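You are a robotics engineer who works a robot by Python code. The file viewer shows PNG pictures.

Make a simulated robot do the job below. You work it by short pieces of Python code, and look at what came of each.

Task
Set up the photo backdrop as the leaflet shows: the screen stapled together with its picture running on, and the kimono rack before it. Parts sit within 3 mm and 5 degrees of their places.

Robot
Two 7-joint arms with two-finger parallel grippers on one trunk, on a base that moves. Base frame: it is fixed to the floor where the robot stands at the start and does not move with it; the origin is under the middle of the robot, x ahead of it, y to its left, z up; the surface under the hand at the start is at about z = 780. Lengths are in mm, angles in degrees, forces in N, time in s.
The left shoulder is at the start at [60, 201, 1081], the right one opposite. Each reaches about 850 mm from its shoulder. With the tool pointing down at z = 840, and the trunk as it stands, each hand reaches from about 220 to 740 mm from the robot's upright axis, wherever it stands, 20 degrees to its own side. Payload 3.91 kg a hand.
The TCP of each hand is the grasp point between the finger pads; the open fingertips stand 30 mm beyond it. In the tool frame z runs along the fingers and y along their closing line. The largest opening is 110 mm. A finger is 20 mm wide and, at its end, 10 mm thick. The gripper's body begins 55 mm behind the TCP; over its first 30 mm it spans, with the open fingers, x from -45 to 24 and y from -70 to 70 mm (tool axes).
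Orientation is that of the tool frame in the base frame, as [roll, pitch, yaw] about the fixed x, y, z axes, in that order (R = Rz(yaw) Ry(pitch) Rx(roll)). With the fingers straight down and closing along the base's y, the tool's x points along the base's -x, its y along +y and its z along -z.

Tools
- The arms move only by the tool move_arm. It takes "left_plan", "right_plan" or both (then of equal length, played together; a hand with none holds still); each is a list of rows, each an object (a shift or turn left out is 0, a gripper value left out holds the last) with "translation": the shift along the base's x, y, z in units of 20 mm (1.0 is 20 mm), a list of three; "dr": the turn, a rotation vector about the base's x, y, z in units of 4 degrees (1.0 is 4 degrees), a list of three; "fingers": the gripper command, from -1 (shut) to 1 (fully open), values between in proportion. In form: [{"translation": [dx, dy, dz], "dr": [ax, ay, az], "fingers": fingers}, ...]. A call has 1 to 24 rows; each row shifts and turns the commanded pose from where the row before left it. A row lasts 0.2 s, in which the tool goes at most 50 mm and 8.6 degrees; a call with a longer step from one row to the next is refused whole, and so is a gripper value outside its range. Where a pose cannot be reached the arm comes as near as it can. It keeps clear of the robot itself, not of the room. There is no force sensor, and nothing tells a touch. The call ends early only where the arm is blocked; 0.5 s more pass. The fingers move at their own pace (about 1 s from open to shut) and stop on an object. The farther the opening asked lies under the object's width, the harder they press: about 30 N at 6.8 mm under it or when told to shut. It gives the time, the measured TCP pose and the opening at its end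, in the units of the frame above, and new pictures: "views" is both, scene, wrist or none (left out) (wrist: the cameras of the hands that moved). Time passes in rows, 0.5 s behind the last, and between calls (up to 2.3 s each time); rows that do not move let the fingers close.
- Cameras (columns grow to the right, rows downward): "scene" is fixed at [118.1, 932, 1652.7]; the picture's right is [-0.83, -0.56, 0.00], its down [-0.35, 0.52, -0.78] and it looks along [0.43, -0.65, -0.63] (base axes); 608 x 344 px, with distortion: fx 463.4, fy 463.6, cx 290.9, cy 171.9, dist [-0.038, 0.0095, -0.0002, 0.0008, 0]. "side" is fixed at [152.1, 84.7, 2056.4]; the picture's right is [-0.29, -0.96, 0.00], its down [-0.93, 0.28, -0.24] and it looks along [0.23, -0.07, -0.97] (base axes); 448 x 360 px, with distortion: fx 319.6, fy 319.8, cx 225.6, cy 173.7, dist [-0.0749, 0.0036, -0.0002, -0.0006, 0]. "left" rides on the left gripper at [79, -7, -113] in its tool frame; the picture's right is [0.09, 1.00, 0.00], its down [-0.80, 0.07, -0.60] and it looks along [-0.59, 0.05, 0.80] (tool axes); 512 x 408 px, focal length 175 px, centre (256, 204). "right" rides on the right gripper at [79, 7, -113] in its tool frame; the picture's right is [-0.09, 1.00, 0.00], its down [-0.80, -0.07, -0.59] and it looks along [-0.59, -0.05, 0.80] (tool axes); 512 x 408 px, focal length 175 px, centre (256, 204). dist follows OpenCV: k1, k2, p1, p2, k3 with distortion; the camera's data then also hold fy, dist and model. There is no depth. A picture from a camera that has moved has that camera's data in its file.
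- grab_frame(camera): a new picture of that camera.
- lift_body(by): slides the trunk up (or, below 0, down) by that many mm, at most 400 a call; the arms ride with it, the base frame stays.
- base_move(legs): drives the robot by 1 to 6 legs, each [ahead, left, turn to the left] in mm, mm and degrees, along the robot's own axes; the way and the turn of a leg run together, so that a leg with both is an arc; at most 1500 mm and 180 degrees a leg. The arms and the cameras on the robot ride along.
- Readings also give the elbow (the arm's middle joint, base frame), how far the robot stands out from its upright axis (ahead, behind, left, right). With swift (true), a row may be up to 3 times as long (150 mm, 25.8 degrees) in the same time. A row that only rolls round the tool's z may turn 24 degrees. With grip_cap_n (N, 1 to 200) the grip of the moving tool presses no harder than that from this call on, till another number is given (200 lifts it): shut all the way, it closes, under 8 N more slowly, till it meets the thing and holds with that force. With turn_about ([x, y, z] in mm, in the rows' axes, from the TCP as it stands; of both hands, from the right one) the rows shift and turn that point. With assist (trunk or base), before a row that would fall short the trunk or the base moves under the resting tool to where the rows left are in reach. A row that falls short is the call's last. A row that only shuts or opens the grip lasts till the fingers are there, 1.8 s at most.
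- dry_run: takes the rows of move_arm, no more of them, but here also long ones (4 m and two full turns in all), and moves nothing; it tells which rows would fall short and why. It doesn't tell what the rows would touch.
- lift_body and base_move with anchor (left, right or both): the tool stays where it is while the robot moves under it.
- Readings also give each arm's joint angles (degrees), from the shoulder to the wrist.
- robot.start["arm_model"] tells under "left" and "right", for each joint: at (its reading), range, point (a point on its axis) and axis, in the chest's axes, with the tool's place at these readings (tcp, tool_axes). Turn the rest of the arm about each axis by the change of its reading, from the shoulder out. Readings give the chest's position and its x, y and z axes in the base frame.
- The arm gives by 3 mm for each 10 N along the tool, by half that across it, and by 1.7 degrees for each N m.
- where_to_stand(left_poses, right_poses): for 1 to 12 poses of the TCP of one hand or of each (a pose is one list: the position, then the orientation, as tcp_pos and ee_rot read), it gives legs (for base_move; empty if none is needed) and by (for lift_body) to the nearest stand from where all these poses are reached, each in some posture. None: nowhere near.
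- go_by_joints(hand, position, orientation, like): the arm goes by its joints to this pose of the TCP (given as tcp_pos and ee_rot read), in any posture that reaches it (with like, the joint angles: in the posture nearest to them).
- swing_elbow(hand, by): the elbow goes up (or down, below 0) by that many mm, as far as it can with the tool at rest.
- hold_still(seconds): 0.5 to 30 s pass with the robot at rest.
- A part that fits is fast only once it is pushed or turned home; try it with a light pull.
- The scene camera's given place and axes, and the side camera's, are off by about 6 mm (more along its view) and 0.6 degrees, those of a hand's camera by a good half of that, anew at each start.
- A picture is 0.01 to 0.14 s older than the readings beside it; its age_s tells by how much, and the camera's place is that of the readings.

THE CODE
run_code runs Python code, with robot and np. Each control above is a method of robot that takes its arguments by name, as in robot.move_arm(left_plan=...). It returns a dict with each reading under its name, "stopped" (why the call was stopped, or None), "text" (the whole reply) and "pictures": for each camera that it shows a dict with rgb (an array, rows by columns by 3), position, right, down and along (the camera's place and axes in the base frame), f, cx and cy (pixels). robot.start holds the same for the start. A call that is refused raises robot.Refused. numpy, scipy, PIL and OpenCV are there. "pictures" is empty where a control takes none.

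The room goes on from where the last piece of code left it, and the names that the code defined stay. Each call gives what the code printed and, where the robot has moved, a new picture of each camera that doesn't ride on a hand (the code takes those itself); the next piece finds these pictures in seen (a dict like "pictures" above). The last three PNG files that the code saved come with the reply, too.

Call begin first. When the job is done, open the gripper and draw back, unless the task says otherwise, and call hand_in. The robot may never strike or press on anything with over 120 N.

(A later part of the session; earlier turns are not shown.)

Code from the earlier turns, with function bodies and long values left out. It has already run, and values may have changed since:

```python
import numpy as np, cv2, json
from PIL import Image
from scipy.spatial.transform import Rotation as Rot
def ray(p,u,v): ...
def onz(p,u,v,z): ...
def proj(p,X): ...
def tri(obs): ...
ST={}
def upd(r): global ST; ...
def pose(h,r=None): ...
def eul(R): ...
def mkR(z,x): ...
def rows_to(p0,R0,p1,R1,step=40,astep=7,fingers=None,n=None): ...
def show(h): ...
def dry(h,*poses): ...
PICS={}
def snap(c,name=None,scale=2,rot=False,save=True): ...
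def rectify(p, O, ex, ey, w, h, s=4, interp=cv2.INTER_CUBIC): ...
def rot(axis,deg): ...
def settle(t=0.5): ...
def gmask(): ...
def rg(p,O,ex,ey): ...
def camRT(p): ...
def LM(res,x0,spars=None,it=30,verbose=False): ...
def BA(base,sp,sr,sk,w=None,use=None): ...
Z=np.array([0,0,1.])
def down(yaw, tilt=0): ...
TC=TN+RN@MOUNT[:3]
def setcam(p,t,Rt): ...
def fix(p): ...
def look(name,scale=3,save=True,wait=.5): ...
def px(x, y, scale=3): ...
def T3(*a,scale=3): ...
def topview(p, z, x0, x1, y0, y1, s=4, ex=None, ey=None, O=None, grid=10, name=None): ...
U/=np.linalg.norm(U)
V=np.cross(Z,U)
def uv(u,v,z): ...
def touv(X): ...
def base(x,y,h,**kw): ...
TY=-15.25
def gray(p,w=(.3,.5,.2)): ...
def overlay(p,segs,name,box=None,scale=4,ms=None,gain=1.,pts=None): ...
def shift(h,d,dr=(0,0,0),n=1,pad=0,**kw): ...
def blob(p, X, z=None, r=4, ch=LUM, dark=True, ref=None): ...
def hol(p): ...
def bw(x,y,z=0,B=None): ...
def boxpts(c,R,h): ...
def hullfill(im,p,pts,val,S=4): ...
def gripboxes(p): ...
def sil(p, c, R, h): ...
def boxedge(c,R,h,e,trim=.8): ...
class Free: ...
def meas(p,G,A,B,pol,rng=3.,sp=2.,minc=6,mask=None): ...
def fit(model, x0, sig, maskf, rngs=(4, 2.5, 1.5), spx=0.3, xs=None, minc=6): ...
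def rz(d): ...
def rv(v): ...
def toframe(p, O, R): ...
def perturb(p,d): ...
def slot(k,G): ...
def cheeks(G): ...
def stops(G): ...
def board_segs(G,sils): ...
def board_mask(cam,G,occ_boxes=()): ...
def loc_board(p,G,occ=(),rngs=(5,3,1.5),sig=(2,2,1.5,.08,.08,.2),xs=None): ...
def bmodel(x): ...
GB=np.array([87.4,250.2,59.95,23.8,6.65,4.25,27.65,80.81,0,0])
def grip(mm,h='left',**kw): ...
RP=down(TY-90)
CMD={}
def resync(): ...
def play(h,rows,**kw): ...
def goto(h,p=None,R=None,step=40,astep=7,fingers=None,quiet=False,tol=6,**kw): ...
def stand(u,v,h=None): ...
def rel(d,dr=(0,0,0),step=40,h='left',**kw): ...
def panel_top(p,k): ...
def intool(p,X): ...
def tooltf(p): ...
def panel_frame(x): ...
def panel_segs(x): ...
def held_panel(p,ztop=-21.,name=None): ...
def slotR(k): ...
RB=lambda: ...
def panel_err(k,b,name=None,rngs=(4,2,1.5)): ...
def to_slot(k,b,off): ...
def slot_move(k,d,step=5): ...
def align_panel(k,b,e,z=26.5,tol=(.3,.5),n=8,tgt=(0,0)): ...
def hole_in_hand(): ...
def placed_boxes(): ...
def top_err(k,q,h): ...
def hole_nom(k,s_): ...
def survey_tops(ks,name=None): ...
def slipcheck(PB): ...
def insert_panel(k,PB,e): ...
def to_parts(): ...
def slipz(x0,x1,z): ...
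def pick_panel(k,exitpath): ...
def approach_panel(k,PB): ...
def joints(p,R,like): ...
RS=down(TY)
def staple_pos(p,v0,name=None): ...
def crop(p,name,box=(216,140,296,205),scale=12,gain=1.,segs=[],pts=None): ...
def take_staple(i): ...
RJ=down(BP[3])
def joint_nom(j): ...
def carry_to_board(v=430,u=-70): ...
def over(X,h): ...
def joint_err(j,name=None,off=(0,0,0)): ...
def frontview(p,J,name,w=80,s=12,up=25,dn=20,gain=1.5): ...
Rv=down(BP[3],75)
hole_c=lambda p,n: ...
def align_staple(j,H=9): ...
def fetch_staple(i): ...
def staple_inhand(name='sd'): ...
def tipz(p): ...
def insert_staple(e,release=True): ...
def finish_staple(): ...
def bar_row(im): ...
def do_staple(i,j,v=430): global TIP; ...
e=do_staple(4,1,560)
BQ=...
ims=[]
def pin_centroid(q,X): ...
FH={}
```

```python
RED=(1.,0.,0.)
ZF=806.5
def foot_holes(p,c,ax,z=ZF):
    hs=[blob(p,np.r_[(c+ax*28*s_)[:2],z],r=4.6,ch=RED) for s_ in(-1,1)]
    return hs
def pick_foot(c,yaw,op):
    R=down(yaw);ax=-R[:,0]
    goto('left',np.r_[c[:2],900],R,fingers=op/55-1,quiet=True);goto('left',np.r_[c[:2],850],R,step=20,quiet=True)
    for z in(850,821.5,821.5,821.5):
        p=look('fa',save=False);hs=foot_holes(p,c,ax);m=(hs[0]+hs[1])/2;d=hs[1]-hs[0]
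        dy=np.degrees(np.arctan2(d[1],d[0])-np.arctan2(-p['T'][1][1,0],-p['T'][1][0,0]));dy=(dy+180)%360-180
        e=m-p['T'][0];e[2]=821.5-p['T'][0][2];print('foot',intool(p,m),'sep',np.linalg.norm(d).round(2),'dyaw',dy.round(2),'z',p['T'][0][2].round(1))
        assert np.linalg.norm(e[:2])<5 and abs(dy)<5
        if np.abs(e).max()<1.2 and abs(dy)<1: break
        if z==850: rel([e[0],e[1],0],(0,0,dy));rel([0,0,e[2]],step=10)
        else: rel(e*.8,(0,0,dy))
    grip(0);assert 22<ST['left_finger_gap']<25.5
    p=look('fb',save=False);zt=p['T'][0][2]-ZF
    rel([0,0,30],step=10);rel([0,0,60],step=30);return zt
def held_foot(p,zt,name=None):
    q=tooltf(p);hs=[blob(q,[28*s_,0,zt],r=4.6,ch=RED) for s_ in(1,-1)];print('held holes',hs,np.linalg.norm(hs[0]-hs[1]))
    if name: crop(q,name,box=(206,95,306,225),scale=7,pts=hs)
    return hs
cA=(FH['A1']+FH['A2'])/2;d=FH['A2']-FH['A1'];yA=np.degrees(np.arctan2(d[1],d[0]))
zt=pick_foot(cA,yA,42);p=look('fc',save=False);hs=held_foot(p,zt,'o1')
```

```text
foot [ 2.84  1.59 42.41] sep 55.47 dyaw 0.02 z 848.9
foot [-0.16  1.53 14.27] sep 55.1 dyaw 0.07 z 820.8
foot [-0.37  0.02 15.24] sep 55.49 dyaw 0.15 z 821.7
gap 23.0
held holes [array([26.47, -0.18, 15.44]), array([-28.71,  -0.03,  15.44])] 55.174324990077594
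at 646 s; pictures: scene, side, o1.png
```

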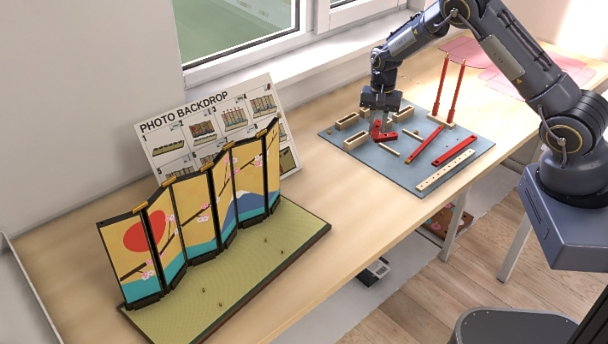

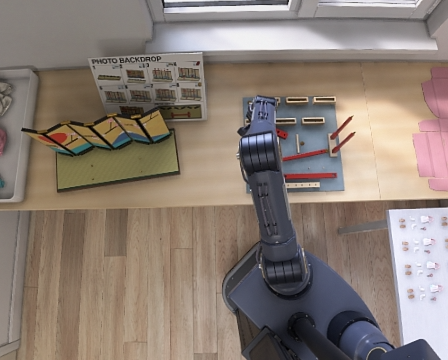

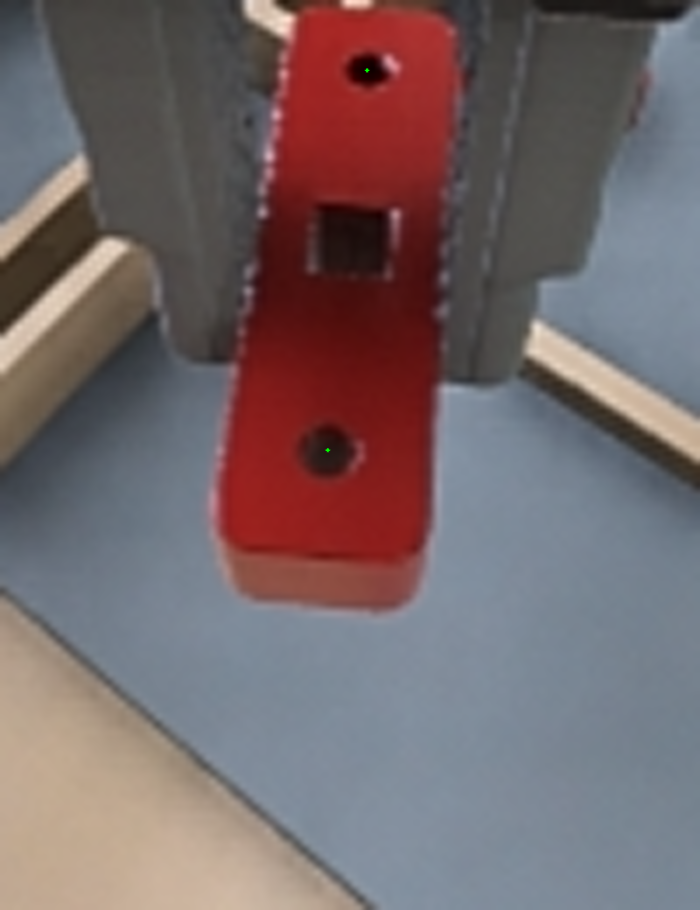

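```python
def foot_inhand(p,zt):
    q=tooltf(p);hs=[blob(q,[28*s_,0,zt],r=4.6,ch=RED) for s_ in(1,-1)]
    f=56/np.linalg.norm(hs[0]-hs[1]);z=.5*(TC[2]+(zt-TC[2])*f)+.5*(zt+1.3);f=(z-TC[2])/(zt-TC[2])
    hs=[TC+(h-TC)*f for h in hs];c=(hs[0]+hs[1])/2;print('foot in hand',c,'yaw',np.degrees(np.arctan2(*(hs[0]-hs[1])[1::-1])).round(2))
    return np.array([c[0],c[1],z+17])
FB=foot_inhand(p,zt)
extra=[]
def board_err(Xt,tgt,Rt,held,name=None,rngs=(4,2,1.5),box=None,scale=3,shot='pp'):
    # Xt: point in tool frame; tgt, Rt: target point and tool orientation in board frame
    p=look(shot,save=False)
    occ=lambda cam:placed_boxes()+extra+[boxpts(cam['T'][0]+cam['T'][1]@np.array(c,float),cam['T'][1],h) for c,h in held]
    q,inf=loc_board(p,GB,occ,rngs,sig=(2,2,.7,.06,.06,.2))
    t,R=q['T'];e=t+R@Xt-tgt;er=Rot.from_matrix(R@Rt.T).as_rotvec(degrees=True)
    print('err',e,'rot',er,'| corr',inf['x'],'n',inf['n'],'mad %.2f'%inf['mad'],'cmd-pos z %.1f'%(CMD['left'][0][2]-p['T'][0][2]))
    if name: overlay(q,inf['segs'],name,box=box,scale=scale,ms=inf['ms'],gain=1.3)
    return e,er,q,inf
def bgo(Xt,tgt,Rt,step=30):
    R=RB()@Rt;goto('left',bw(*tgt)-R@Xt,R,step=step,quiet=True)
def bmove(d,dr=(0,0,0),Xt=None,step=5,tol=6):
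    p_,R_=CMD['left'];R2=rv(RB()@np.array(dr,float))@R_;Xt=np.zeros(3) if Xt is None else Xt
    goto('left',p_+RB()@np.array(d,float)+R_@Xt-R2@Xt,R2,step=step,quiet=True,tol=tol)
def servo(Xt,tgt,Rt,held,z,tol=(.4,.4),rtol=.5,n=8,name=None):
    for i in range(n):
        e,er,q,inf=board_err(Xt,tgt,Rt,held,name)
        assert inf['mad']<.25 and np.abs(e[:2]).max()<6
        d=np.array([-e[0],-e[1],z-e[2]])
        if abs(d[0])<tol[0] and abs(d[1])<tol[1] and abs(d[2])<1 and np.abs(er).max()<rtol: return e
        bmove(d*(1 if i==0 else .75),np.where(np.abs(er)>rtol*.7,-er*.8,0),Xt)
    raise RuntimeError('no convergence')
R0B=down(0)
FOOT={'R':np.array([-39.85,-99.95,0]),'L':np.array([-39.85,100.2,0])}
HF=[((0,0,25),(43,13.5,10))]
goto('left',uv(480,0,950),RS,step=30)
stand(-170,380,-45)
bgo(FB,FOOT['R']+[-30,0,90],R0B);bgo(FB,FOOT['R']+[0,0,25],R0B,20)
e,er,q,inf=board_err(FB,FOOT['R'],R0B,HF,'o1');print(inf['sd']);FB2=foot_inhand(PICS['pp'],zt)
```

```text
foot in hand [-2.13 -0.02 17.06] yaw -0.15
left [ 462.4 -126.8  950.7] [-179.9    0.1  164.5] gap 23.0 J [ 40  23 -12 104 -13  39   4] t 648.3
stand [-166.68  384.92] -46.6 tcp [419.96 518.06 950.2 ]
err [-0.85  0.17 25.03] rot [-0.2  -0.03 -0.02] | corr [ 0.23 -0.03  0.01  0.    0.02 -0.02] n 262 mad 0.14 cmd-pos z -0.0
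[0.21 0.63 0.67 0.06 0.05 0.02]
foot in hand [-2.12 -0.32 17.04] yaw 0.15
at 655 s; pictures: scene, side, o1.png
```

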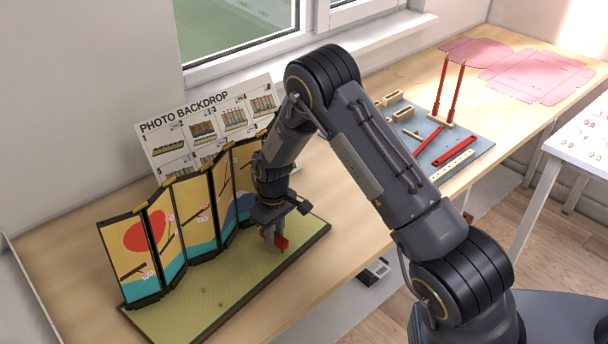

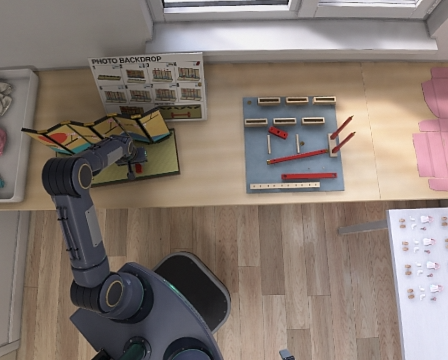

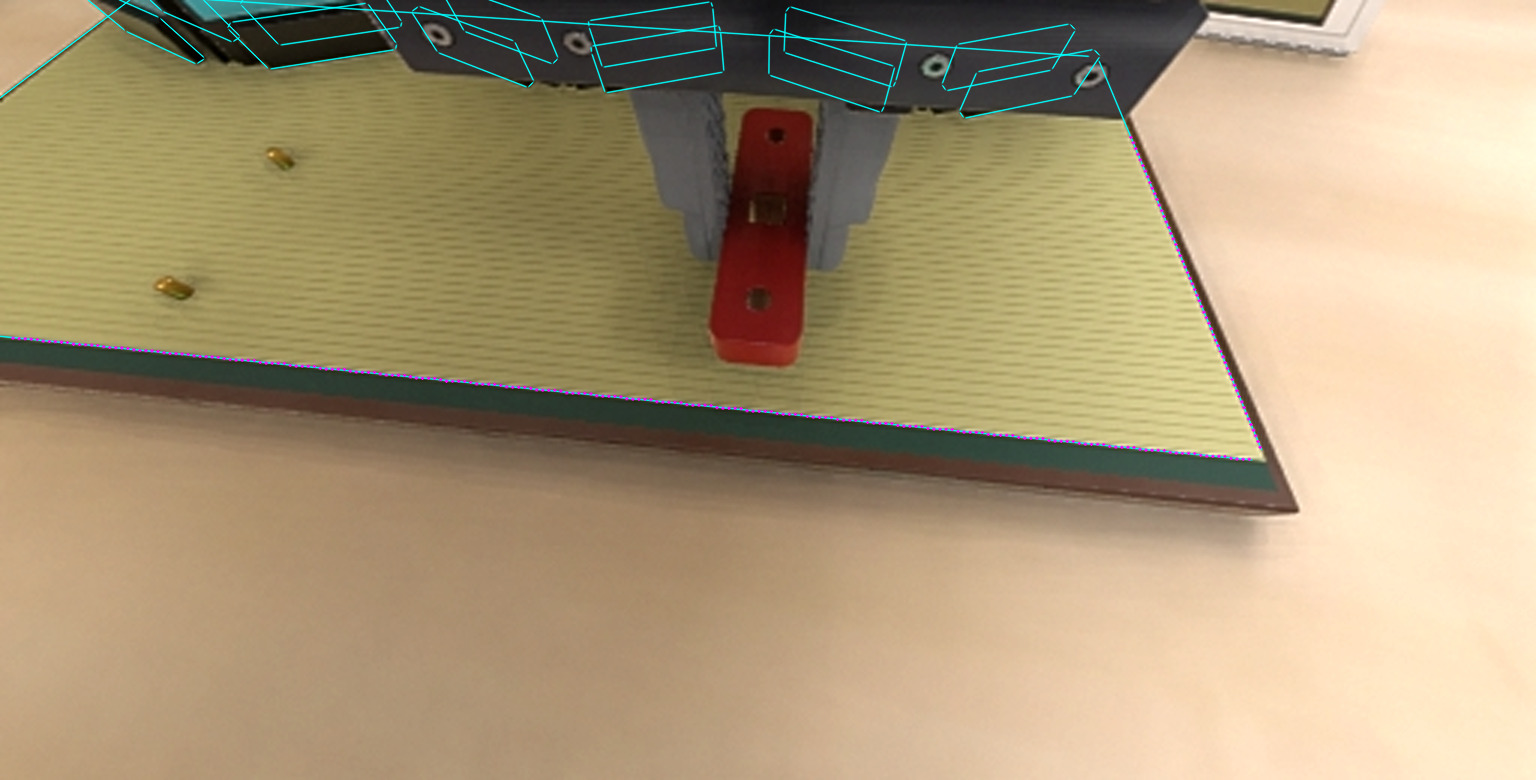

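```python
BODY=np.zeros((1632,2048),np.uint8)
cv2.fillPoly(BODY,[np.array([(np.array(px(a,b))+.5)*4 for a,b in[(340,0),(390,85),(1165,145),(1245,50),(1245,0)]]).astype(np.int32)],1);BODY[255*4:]=1
def board_mask(cam,G,occ_boxes=()):
    im=np.zeros((1632,2048),np.uint8)
    hullfill(im,cam,[(a*G[0],b*G[1],0) for a in(-1,1) for b in(-1,1)],1)
    for c,R,h in cheeks(G): hullfill(im,cam,boxpts(c,R,h),0)
    for k in range(1,7):
        c,R=slot(k,G);hullfill(im,cam,boxpts(c,R,[G[4],G[6]-3,.1]),0)
    for c in stops(G): hullfill(im,cam,boxpts(c+Z*12,np.eye(3),[2.5,2.5,12]),0)
    occ=BODY.copy()
    for b in list(gripboxes(cam))+list(occ_boxes): hullfill(occ,cam,b,1)
    return Free(im,occ)
def pincheck(q,side):
    for dx in(28,-28):
        X=FOOT[side]+[dx,0,5.1];c=pin_centroid(q,X)
        if c: print('  pin',side,onz(q,*c,5.1)-X)
FB=(FB+FB2)/2
e,er,q,inf=board_err(FB,FOOT['R'],R0B,HF,'o1');print(inf['sd']);pincheck(q,'L')
e=servo(FB,FOOT['R'],R0B,HF,13)
bmove([0,0,7-e[2]],step=2.5);e,er,q,inf=board_err(FB,FOOT['R'],R0B,HF);pincheck(q,'L');foot_inhand(PICS['pp'],zt)
```

```text
err [-1.07  0.55 25.8 ] rot [-0.15 -0.05 -0.  ] | corr [ 0.01  0.24  0.73  0.06 -0.01 -0.01] n 292 mad 0.11 cmd-pos z -0.0
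[0.14 0.41 0.21 0.05 0.05 0.01]
  pin L [ 0.18  0.72 -0.  ]
err [-1.05  0.53 25.81] rot [-0.15 -0.06 -0.  ] | corr [-0.04  0.27  0.73  0.06 -0.02 -0.01] n 292 mad 0.12 cmd-pos z -0.0
err [ 0.92 -0.79 12.3 ] rot [-0.08 -0.12  0.01] | corr [ 0.72 -0.11 -0.24  0.01  0.04 -0.04] n 281 mad 0.11 cmd-pos z -0.4
err [-0.24 -0.42 12.42] rot [-0.09 -0.08  0.01] | corr [-0.31  0.    0.39  0.03  0.02 -0.04] n 281 mad 0.11 cmd-pos z 0.7
err [-0.78  1.07 13.75] rot [-0.16 -0.01 -0.01] | corr [-0.48  1.04  1.07  0.07 -0.01  0.01] n 283 mad 0.13 cmd-pos z 0.5
err [ 0.17  0.1  12.46] rot [-0.1  -0.06  0.01] | corr [ 0.26  0.27  0.61  0.03  0.01 -0.06] n 280 mad 0.11 cmd-pos z 0.7
err [ 0.16 -0.05  6.79] rot [-0.13 -0.09  0.  ] | corr [-0.66 -0.35  0.63  0.01  0.03  0.  ] n 275 mad 0.13 cmd-pos z 0.9
  pin L [ 0.1   0.47 -0.  ]
foot in hand [-2.07 -0.31 17.  ] yaw 0.13
at 661 s; pictures: scene, side, o1.png
```

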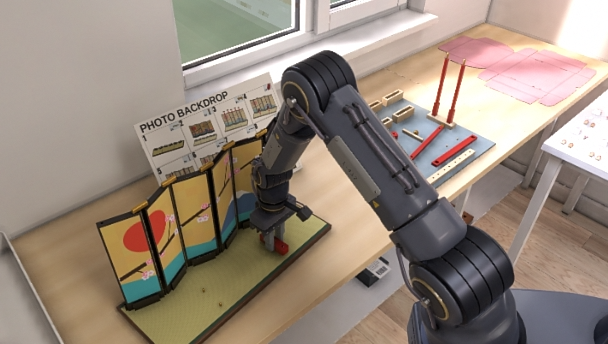

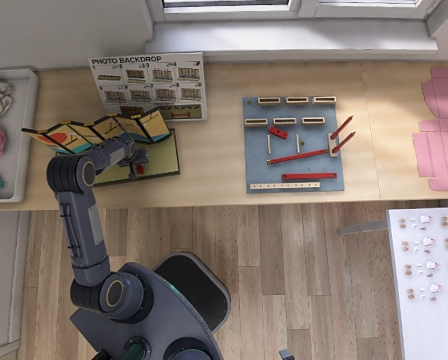

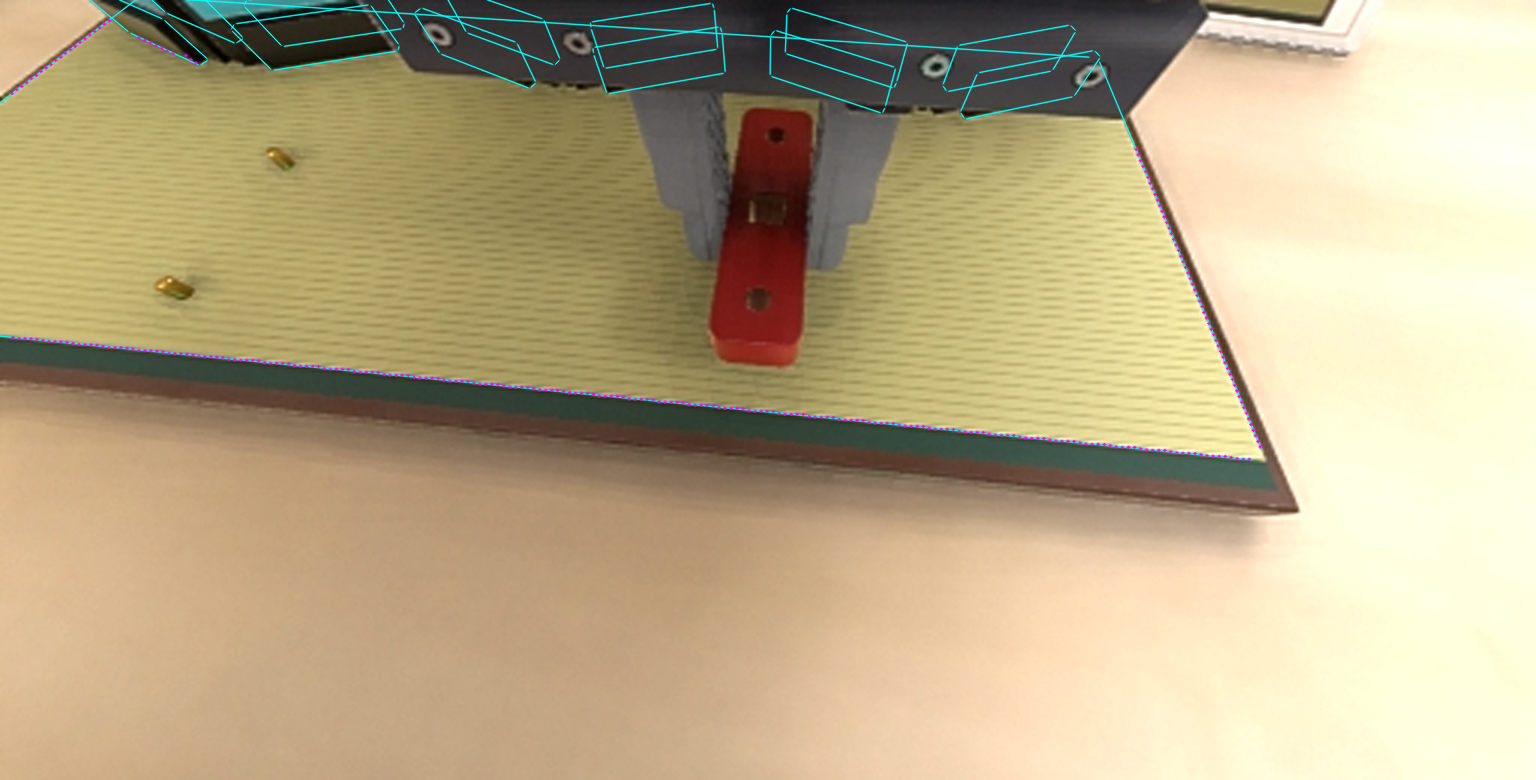

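```python
def seat(Xt,tgt,Rt,held,e,steps,push=3):
    for z in steps:
        bmove([-.5*e[0],-.5*e[1],z-e[2]],step=2.5,tol=8);e,er,q,inf=board_err(Xt,tgt,Rt,held)
        if e[2]>z+1.8: bmove([0,0,e[2]-z],tol=8);raise RuntimeError('caught')
    bmove([0,0,-e[2]-push],step=2,tol=9);e,er,q,inf=board_err(Xt,tgt,Rt,held)
    return e
def unload():
    d=CMD['left'][0][2]-pose('left')[0][2]
    if d<-1.2: bmove([0,0,-d-.8],step=2,tol=9)
e=seat(FB,FOOT['R'],R0B,HF,e,[2.5]);foot_inhand(PICS['pp'],zt);assert abs(e[2])<2
unload();grip(44);bmove([0,0,60],step=15)
extra=[boxpts(FOOT['R']+Z*9,np.eye(3),[42,13,10])]
e,er,q,inf=board_err(FB,FOOT['R'],R0B,[],'o2')
print([blob(q,FOOT['R']+[s_*28,0,17],r=4.6,ch=RED)-FOOT['R'] for s_ in(1,-1)])
goto('left',uv(400,500,950),RS)
stand(-100,-140,-45)
cB=(FH['B1']+FH['B2'])/2;d=FH['B2']-FH['B1'];yB=np.degrees(np.arctan2(d[1],d[0]));print(yB)
yB+=180
dry('left',(np.r_[cB[:2],900],down(yB)),(np.r_[cB[:2],821],down(yB)))
```

```text
err [ 0.11 -0.41  2.25] rot [-0.14 -0.05 -0.  ] | corr [ 0.53  0.47  0.21 -0.    0.05 -0.06] n 274 mad 0.12 cmd-pos z 0.7
err [ 0.3  -1.02 -0.85] rot [-0.08 -0.23  0.02] | corr [-0.46 -0.27  0.02 -0.   -0.01 -0.04] n 274 mad 0.12 cmd-pos z -1.5
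foot in hand [-1.98 -0.26 16.84] yaw 0.12
gap 44.0
err [ 0.03  0.22 58.9 ] rot [-0.09 -0.21  0.01] | corr [-0.09  0.51  0.56  0.03 -0.03 -0.08] n 290 mad 0.12 cmd-pos z 0.3
[array([27.97, -0.22, 17.  ]), array([-28.3 ,  -0.12,  17.  ])]
left [517.2 377.6 951.9] [-179.9    0.4  164.9] gap 44.0 J [ 36  21 -14 108 -14  36   8] t 667.9
stand [-102.13 -140.19] -46.1 tcp [467.17 -22.55 950.5 ]
-131.8071977884729
every row is in reach
at 671 s; pictures: scene, side, o2.png
```

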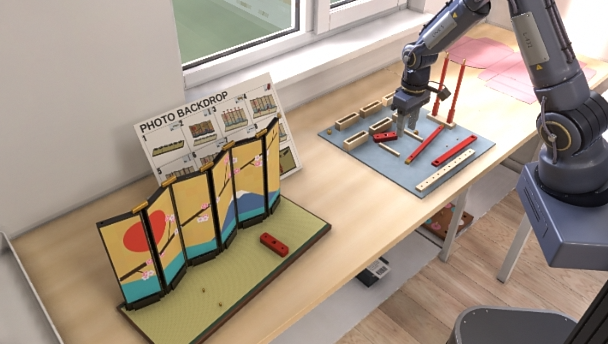

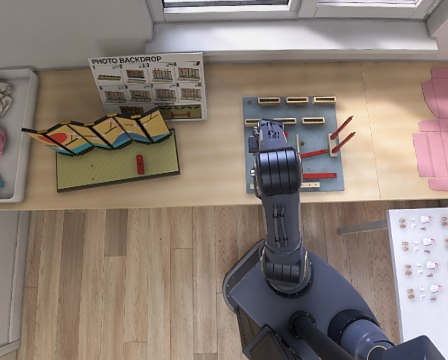

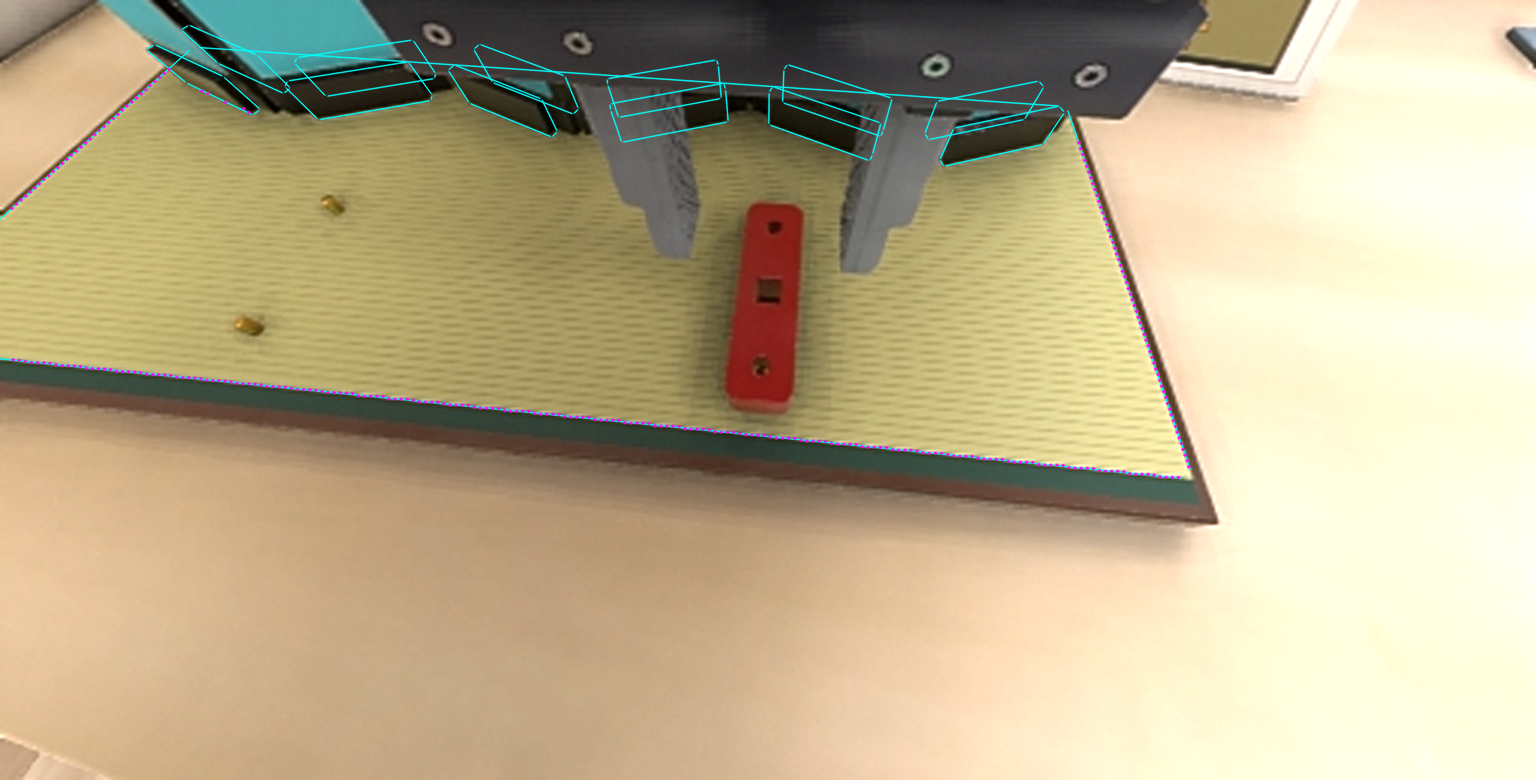

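```python
zt=pick_foot(cB,yB,34);p=look('fc',save=False);FB=foot_inhand(p,zt)
goto('left',uv(480,0,950),RS,step=30)
stand(-190,560,-45)
bgo(FB,FOOT['L']+[-30,0,90],R0B);bgo(FB,FOOT['L']+[0,0,25],R0B,20)
e,er,q,inf=board_err(FB,FOOT['L'],R0B,HF,'o1');FB2=foot_inhand(PICS['pp'],zt);assert np.abs(FB-FB2).max()<1;FB=(FB+FB2)/2
e=servo(FB,FOOT['L'],R0B,HF,13)
e=seat(FB,FOOT['L'],R0B,HF,e,[7,2.5]);foot_inhand(PICS['pp'],zt);assert abs(e[2])<2
unload();grip(44);bmove([0,0,60],step=15)
extra.append(boxpts(FOOT['L']+Z*9,np.eye(3),[42,13,10]))
e,er,q,inf=board_err(FB,FOOT['L'],R0B,[],'o2')
print([blob(q,FOOT['L']+[s_*28,0,17],r=4.6,ch=RED)-FOOT['L'] for s_ in(1,-1)])
```

```text
foot [-0.53 -1.32 41.75] sep 55.39 dyaw -0.12 z 848.3
foot [ 1.3   0.02 16.94] sep 55.57 dyaw -0.14 z 823.4
foot [-0.48  0.01 16.19] sep 55.65 dyaw -0.2 z 822.7
gap 22.9
foot in hand [-0.53 -0.38 16.91] yaw -0.2
left [ 461.7 -127.5  950.6] [179.9  -0.2 164.8] gap 22.9 J [ 39  22 -15 105 -11  38   3] t 684.8
stand [-178.18  557.57] -46.4 tcp [405.01 695.37 948.8 ]
err [-0.28 -0.02 25.73] rot [-0.33 -0.06  0.04] | corr [ 0.36  0.46  0.35  0.02  0.01 -0.06] n 270 mad 0.12 cmd-pos z -0.4
foot in hand [-0.37 -0.26 16.75] yaw -0.1
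err [-0.32  0.05 25.87] rot [-0.33 -0.06  0.04] | corr [ 0.34  0.42  0.36  0.02  0.01 -0.06] n 270 mad 0.11 cmd-pos z -0.4
err [-0.29  0.25 13.58] rot [-0.25 -0.    0.06] | corr [-0.21  0.73  0.06  0.    0.   -0.03] n 266 mad 0.14 cmd-pos z -1.3
err [-0.32 -0.26  6.76] rot [-0.28 -0.04  0.04] | corr [-0.17  1.13  0.48  0.03  0.02 -0.11] n 268 mad 0.16 cmd-pos z -0.7
err [0.09 0.13 1.92] rot [-0.19  0.05  0.03] | corr [-0.4   0.    0.18  0.02 -0.   -0.08] n 267 mad 0.10 cmd-pos z -0.4
err [0.3  0.23 0.38] rot [-0.24  0.14 -0.02] | corr [-0.64 -0.15  0.03  0.    0.02 -0.01] n 266 mad 0.12 cmd-pos z -3.9
foot in hand [-0.31 -0.26 16.7 ] yaw -0.15
gap 44.1
err [ 0.29  1.35 59.55] rot [-0.32  0.08 -0.01] | corr [ 0.03  0.17  0.19 -0.   -0.03  0.05] n 269 mad 0.12 cmd-pos z 0.5
[array([28.68,  0.41, 17.  ]), array([-27.77,   0.31,  17.  ])]
at 701 s; pictures: scene, side, o1.png, o2.png
```

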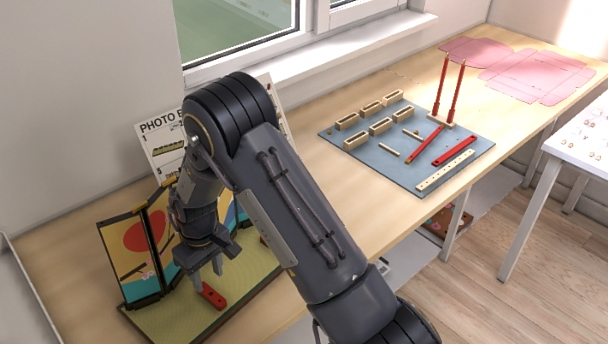

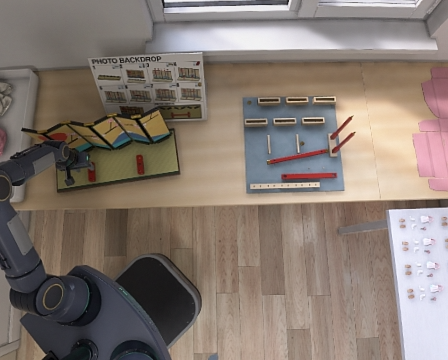

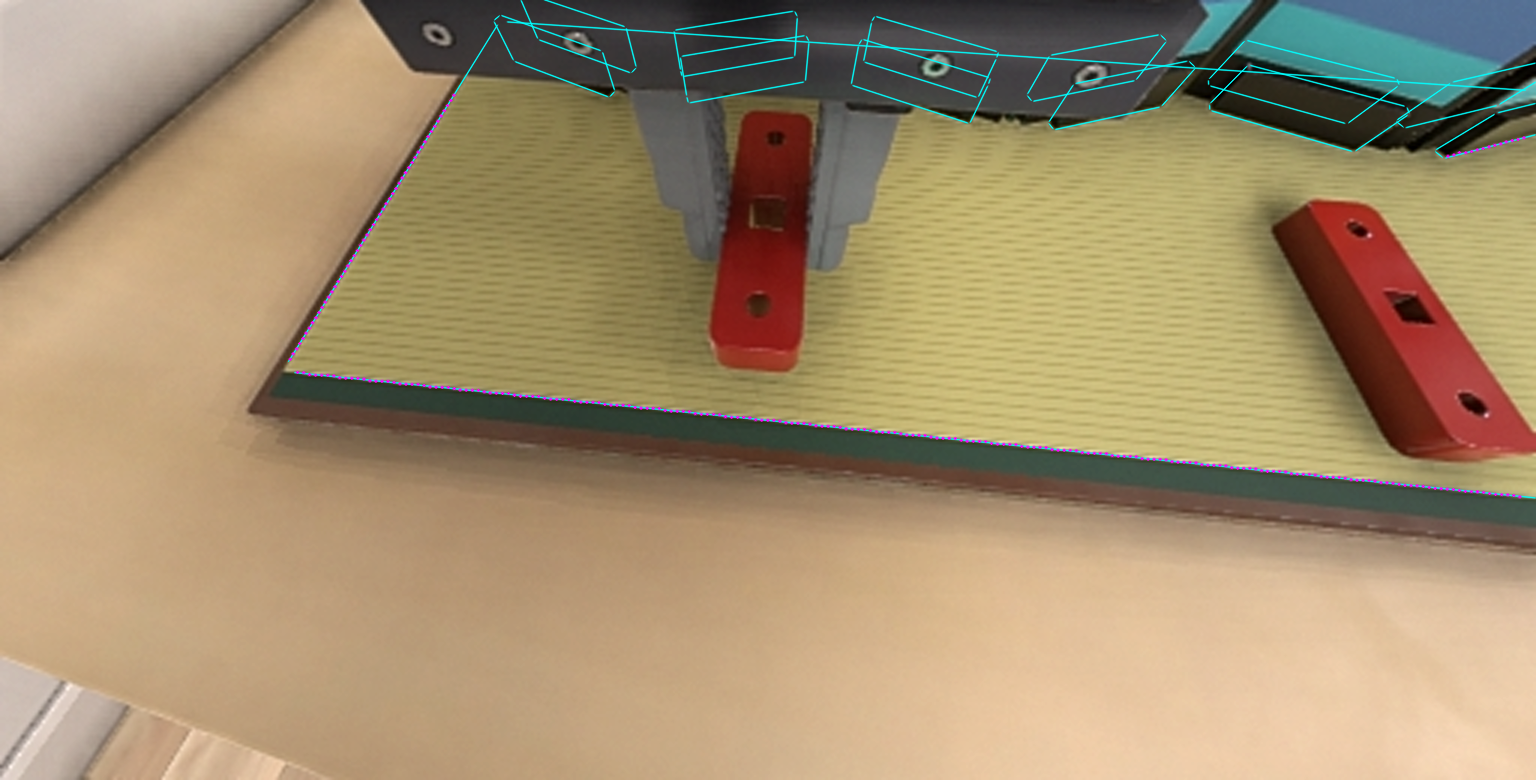

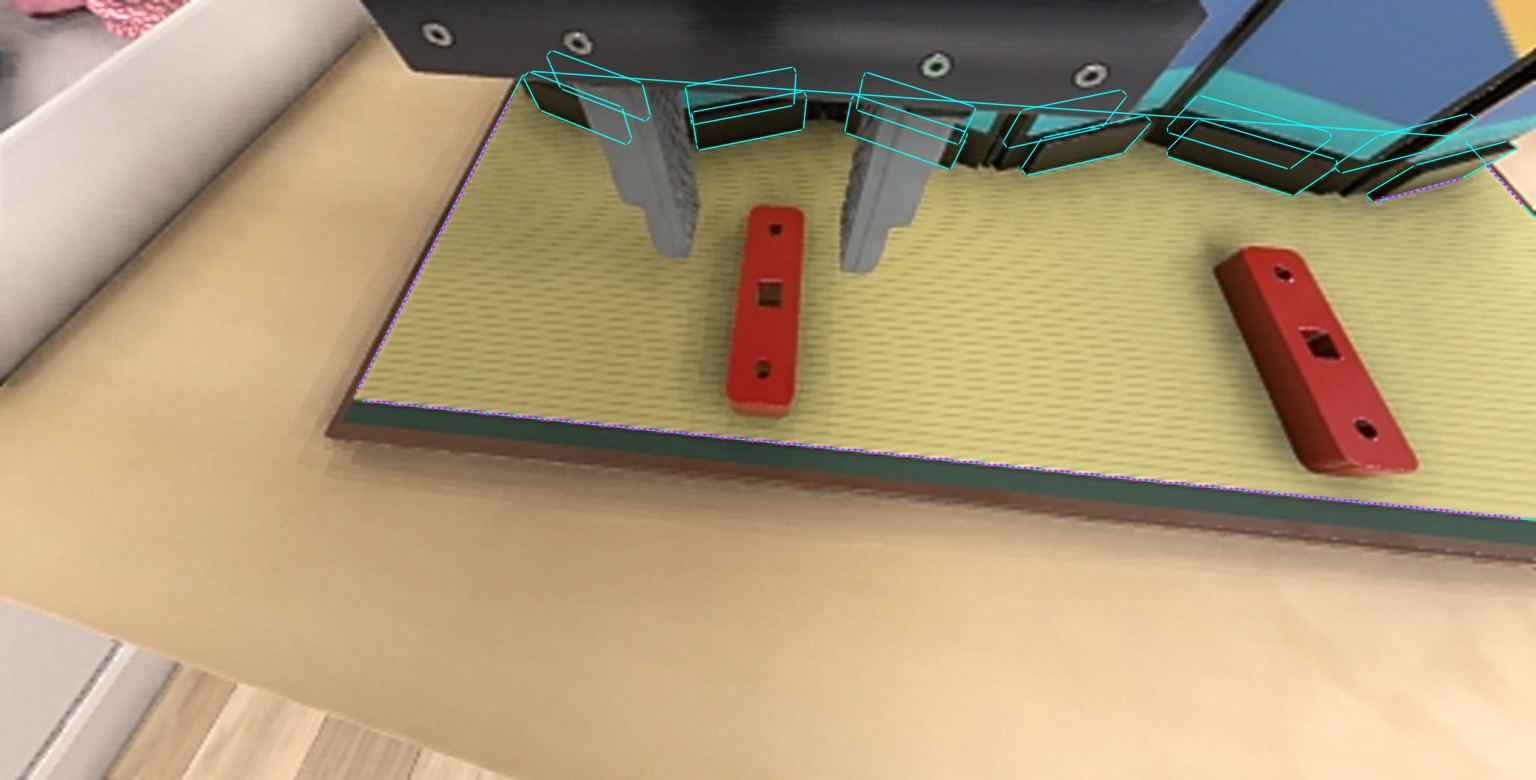

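```python
goto('left',uv(400,680,1100),RS)
stand(-100,-160,-45)
goto('left',uv(520,-150,1100),RP)
goto('left',uv(520,-230,1000),down(TY-90,40));p=look('p0')
goto('left',uv(520,-250,870),down(TY-90,50),step=25);p=look('p1')
goto('left',uv(520,-230,1000),down(TY-90,40))
goto('left',uv(500,-250,1100),down(TY-45,10))
goto('left',uv(480,-310,1100),down(TY,10));p=look('p2')
```

```text
left [ 564.1  552.7 1100.5] [-179.7   -0.1  164.9] gap 44.1 J [ 28   5 -16  98 -14  64   8] t 702.3
stand [-103.69 -168.7 ] -45.9 tcp [ 470.19  -34.79 1101.  ]
left [ 462.  -284.2 1098.2] [-179.9   -0.4   74.4] gap 44.1 J [ 25  18  -2  86 -19  68 -66] t 709.5
left [ 441.3 -361.1  998.7] [179.9  39.9  74.6] gap 44.1 J [  51   30   16   95   25   42 -104] t 711.2
left [ 436.3 -380.3  867.7] [179.6  49.9  74.4] gap 44.1 J [  62   53   26   91   32   32 -125] t 713.4
left [ 442.9 -361.1  998.2] [179.9  40.1  74.5] gap 44.1 J [  51   30   17   95   24   42 -103] t 715.4
left [ 416.1 -375.  1098.7] [179.8  10.1 119.9] gap 44.1 J [  6  18 -12  92 -15  55 -10] t 717.4
left [ 382.5 -425.8 1099.6] [179.7   9.9 164.5] gap 44.1 J [-12  25 -21  89 -20  58  47] t 719.2
at 720 s; pictures: scene, side, p0.png, p1.png, p2.png
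```

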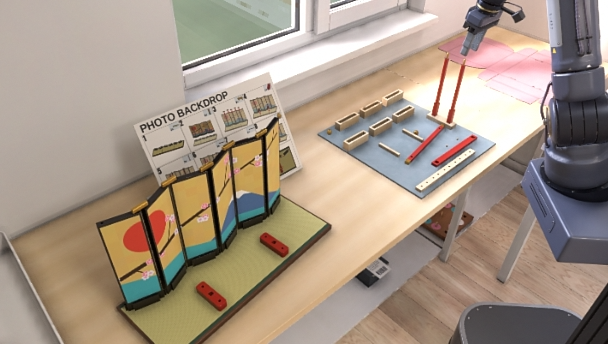

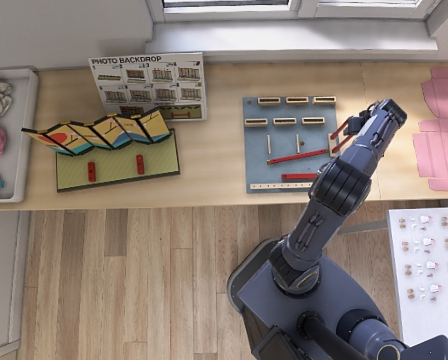

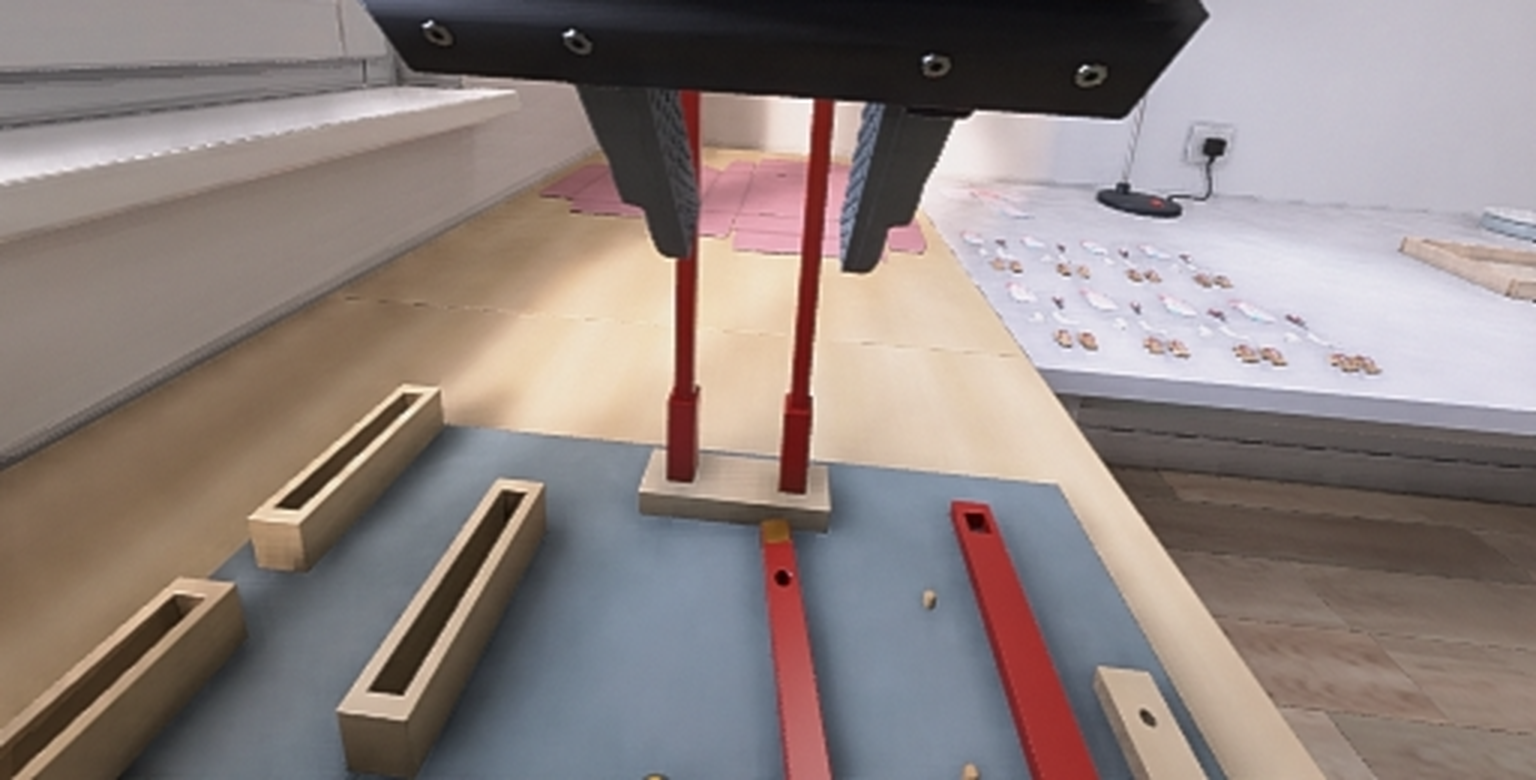

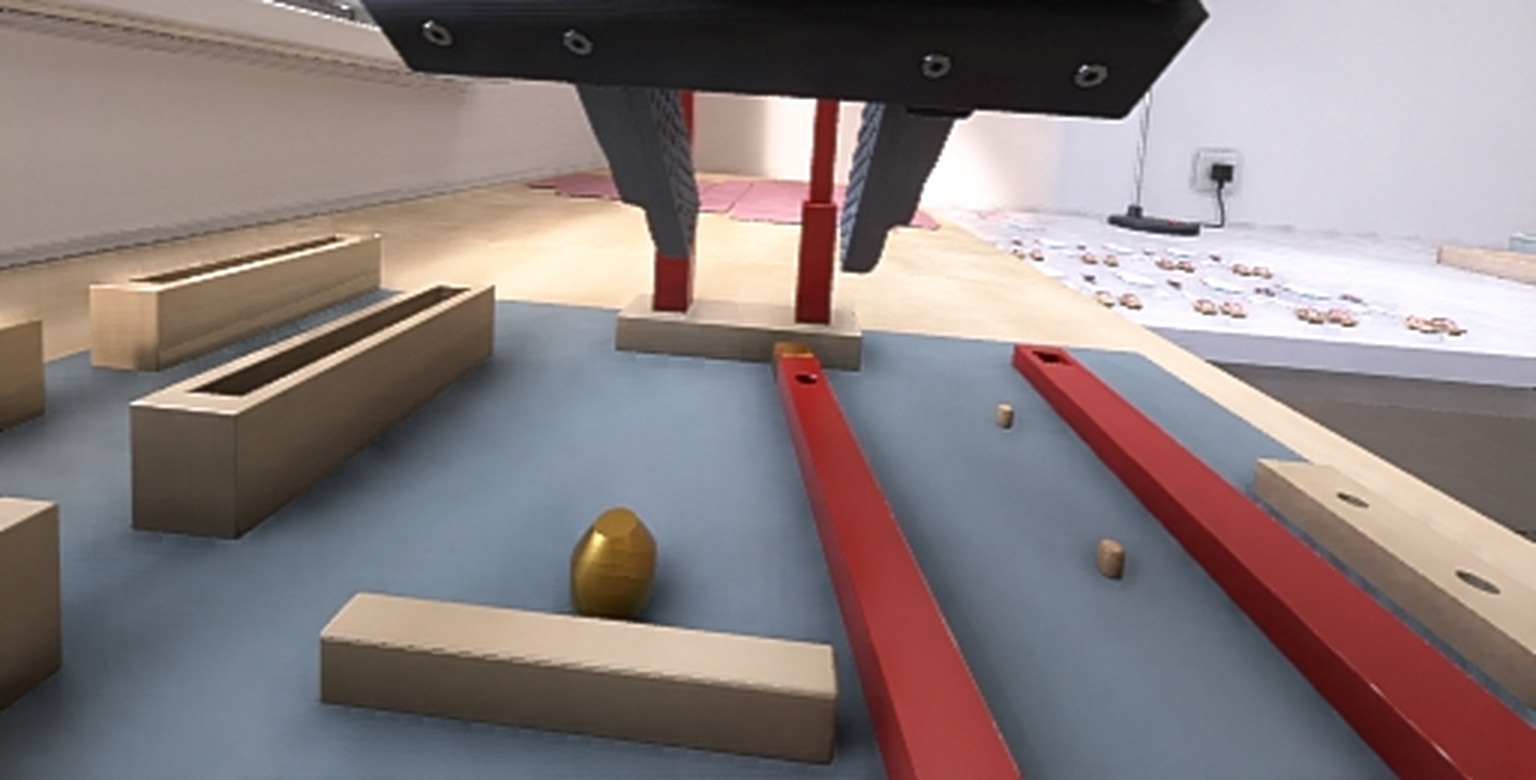

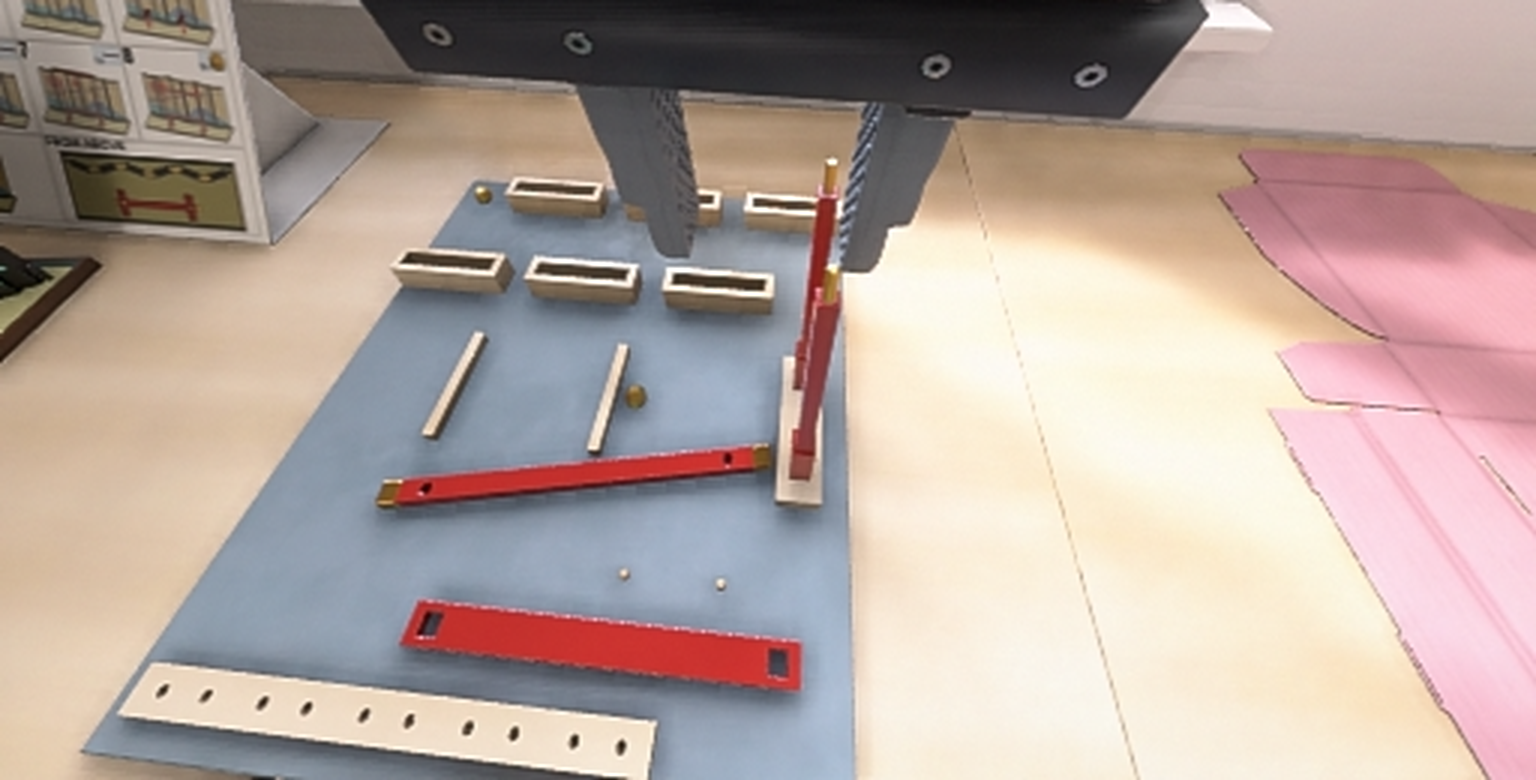

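```python
for nm,obs in dict(tipF=(('m0',1338,531),('p2',832,269)),tipB=(('m0',1249,343),('p2',831,161)),baseF=(('p0',793,493),('p1',813,324),('st1',1425,248)),blk=(('p0',829,503),('p1',861,335),('p2',776,500))).items():
    X,er_=T3(*obs);print(nm,touv(X),er_)
def vview(p,O,ex,w,z0,z1,s,gain=1.):
    im=np.clip(rectify(p,np.r_[O[:2],z1],ex,-Z,w,z1-z0,s)*gain,0,255).astype(np.uint8)
    for z in range(int(z0),int(z1),10): cv2.line(im,(0,int((z1-z)*s)),(10,int((z1-z)*s)),(0,255,255),1);cv2.putText(im,str(z),(12,int((z1-z)*s)+4),0,.35,(0,255,255),1)
    return im
a=vview(PICS['p1'],uv(590,-323,0),-U,130,780,1060,4)
b=vview(PICS['p0'],uv(590,-323,0),-U,130,780,1060,4)
c=vview(PICS['m1'],uv(550,-280,0),-V,80,780,1060,4)
Image.fromarray(np.hstack([a,b,c])).save('o1.png')
topview(PICS['p2'],798,380,530,-350,-50,s=5,ex=U,name='o2');
```

```text
tipF [ 502.77 -334.55 1032.6 ] [0.37, 0.37]
tipB [ 562.27 -334.02 1032.99] [0.14, 0.14]
baseF [ 501.66 -328.45  803.18] [0.19, 1.09, 1.16]
blk [ 482.89 -321.51  803.32] [2.0, 1.45, 0.93]
at 720 s; pictures: o1.png, o2.png
```

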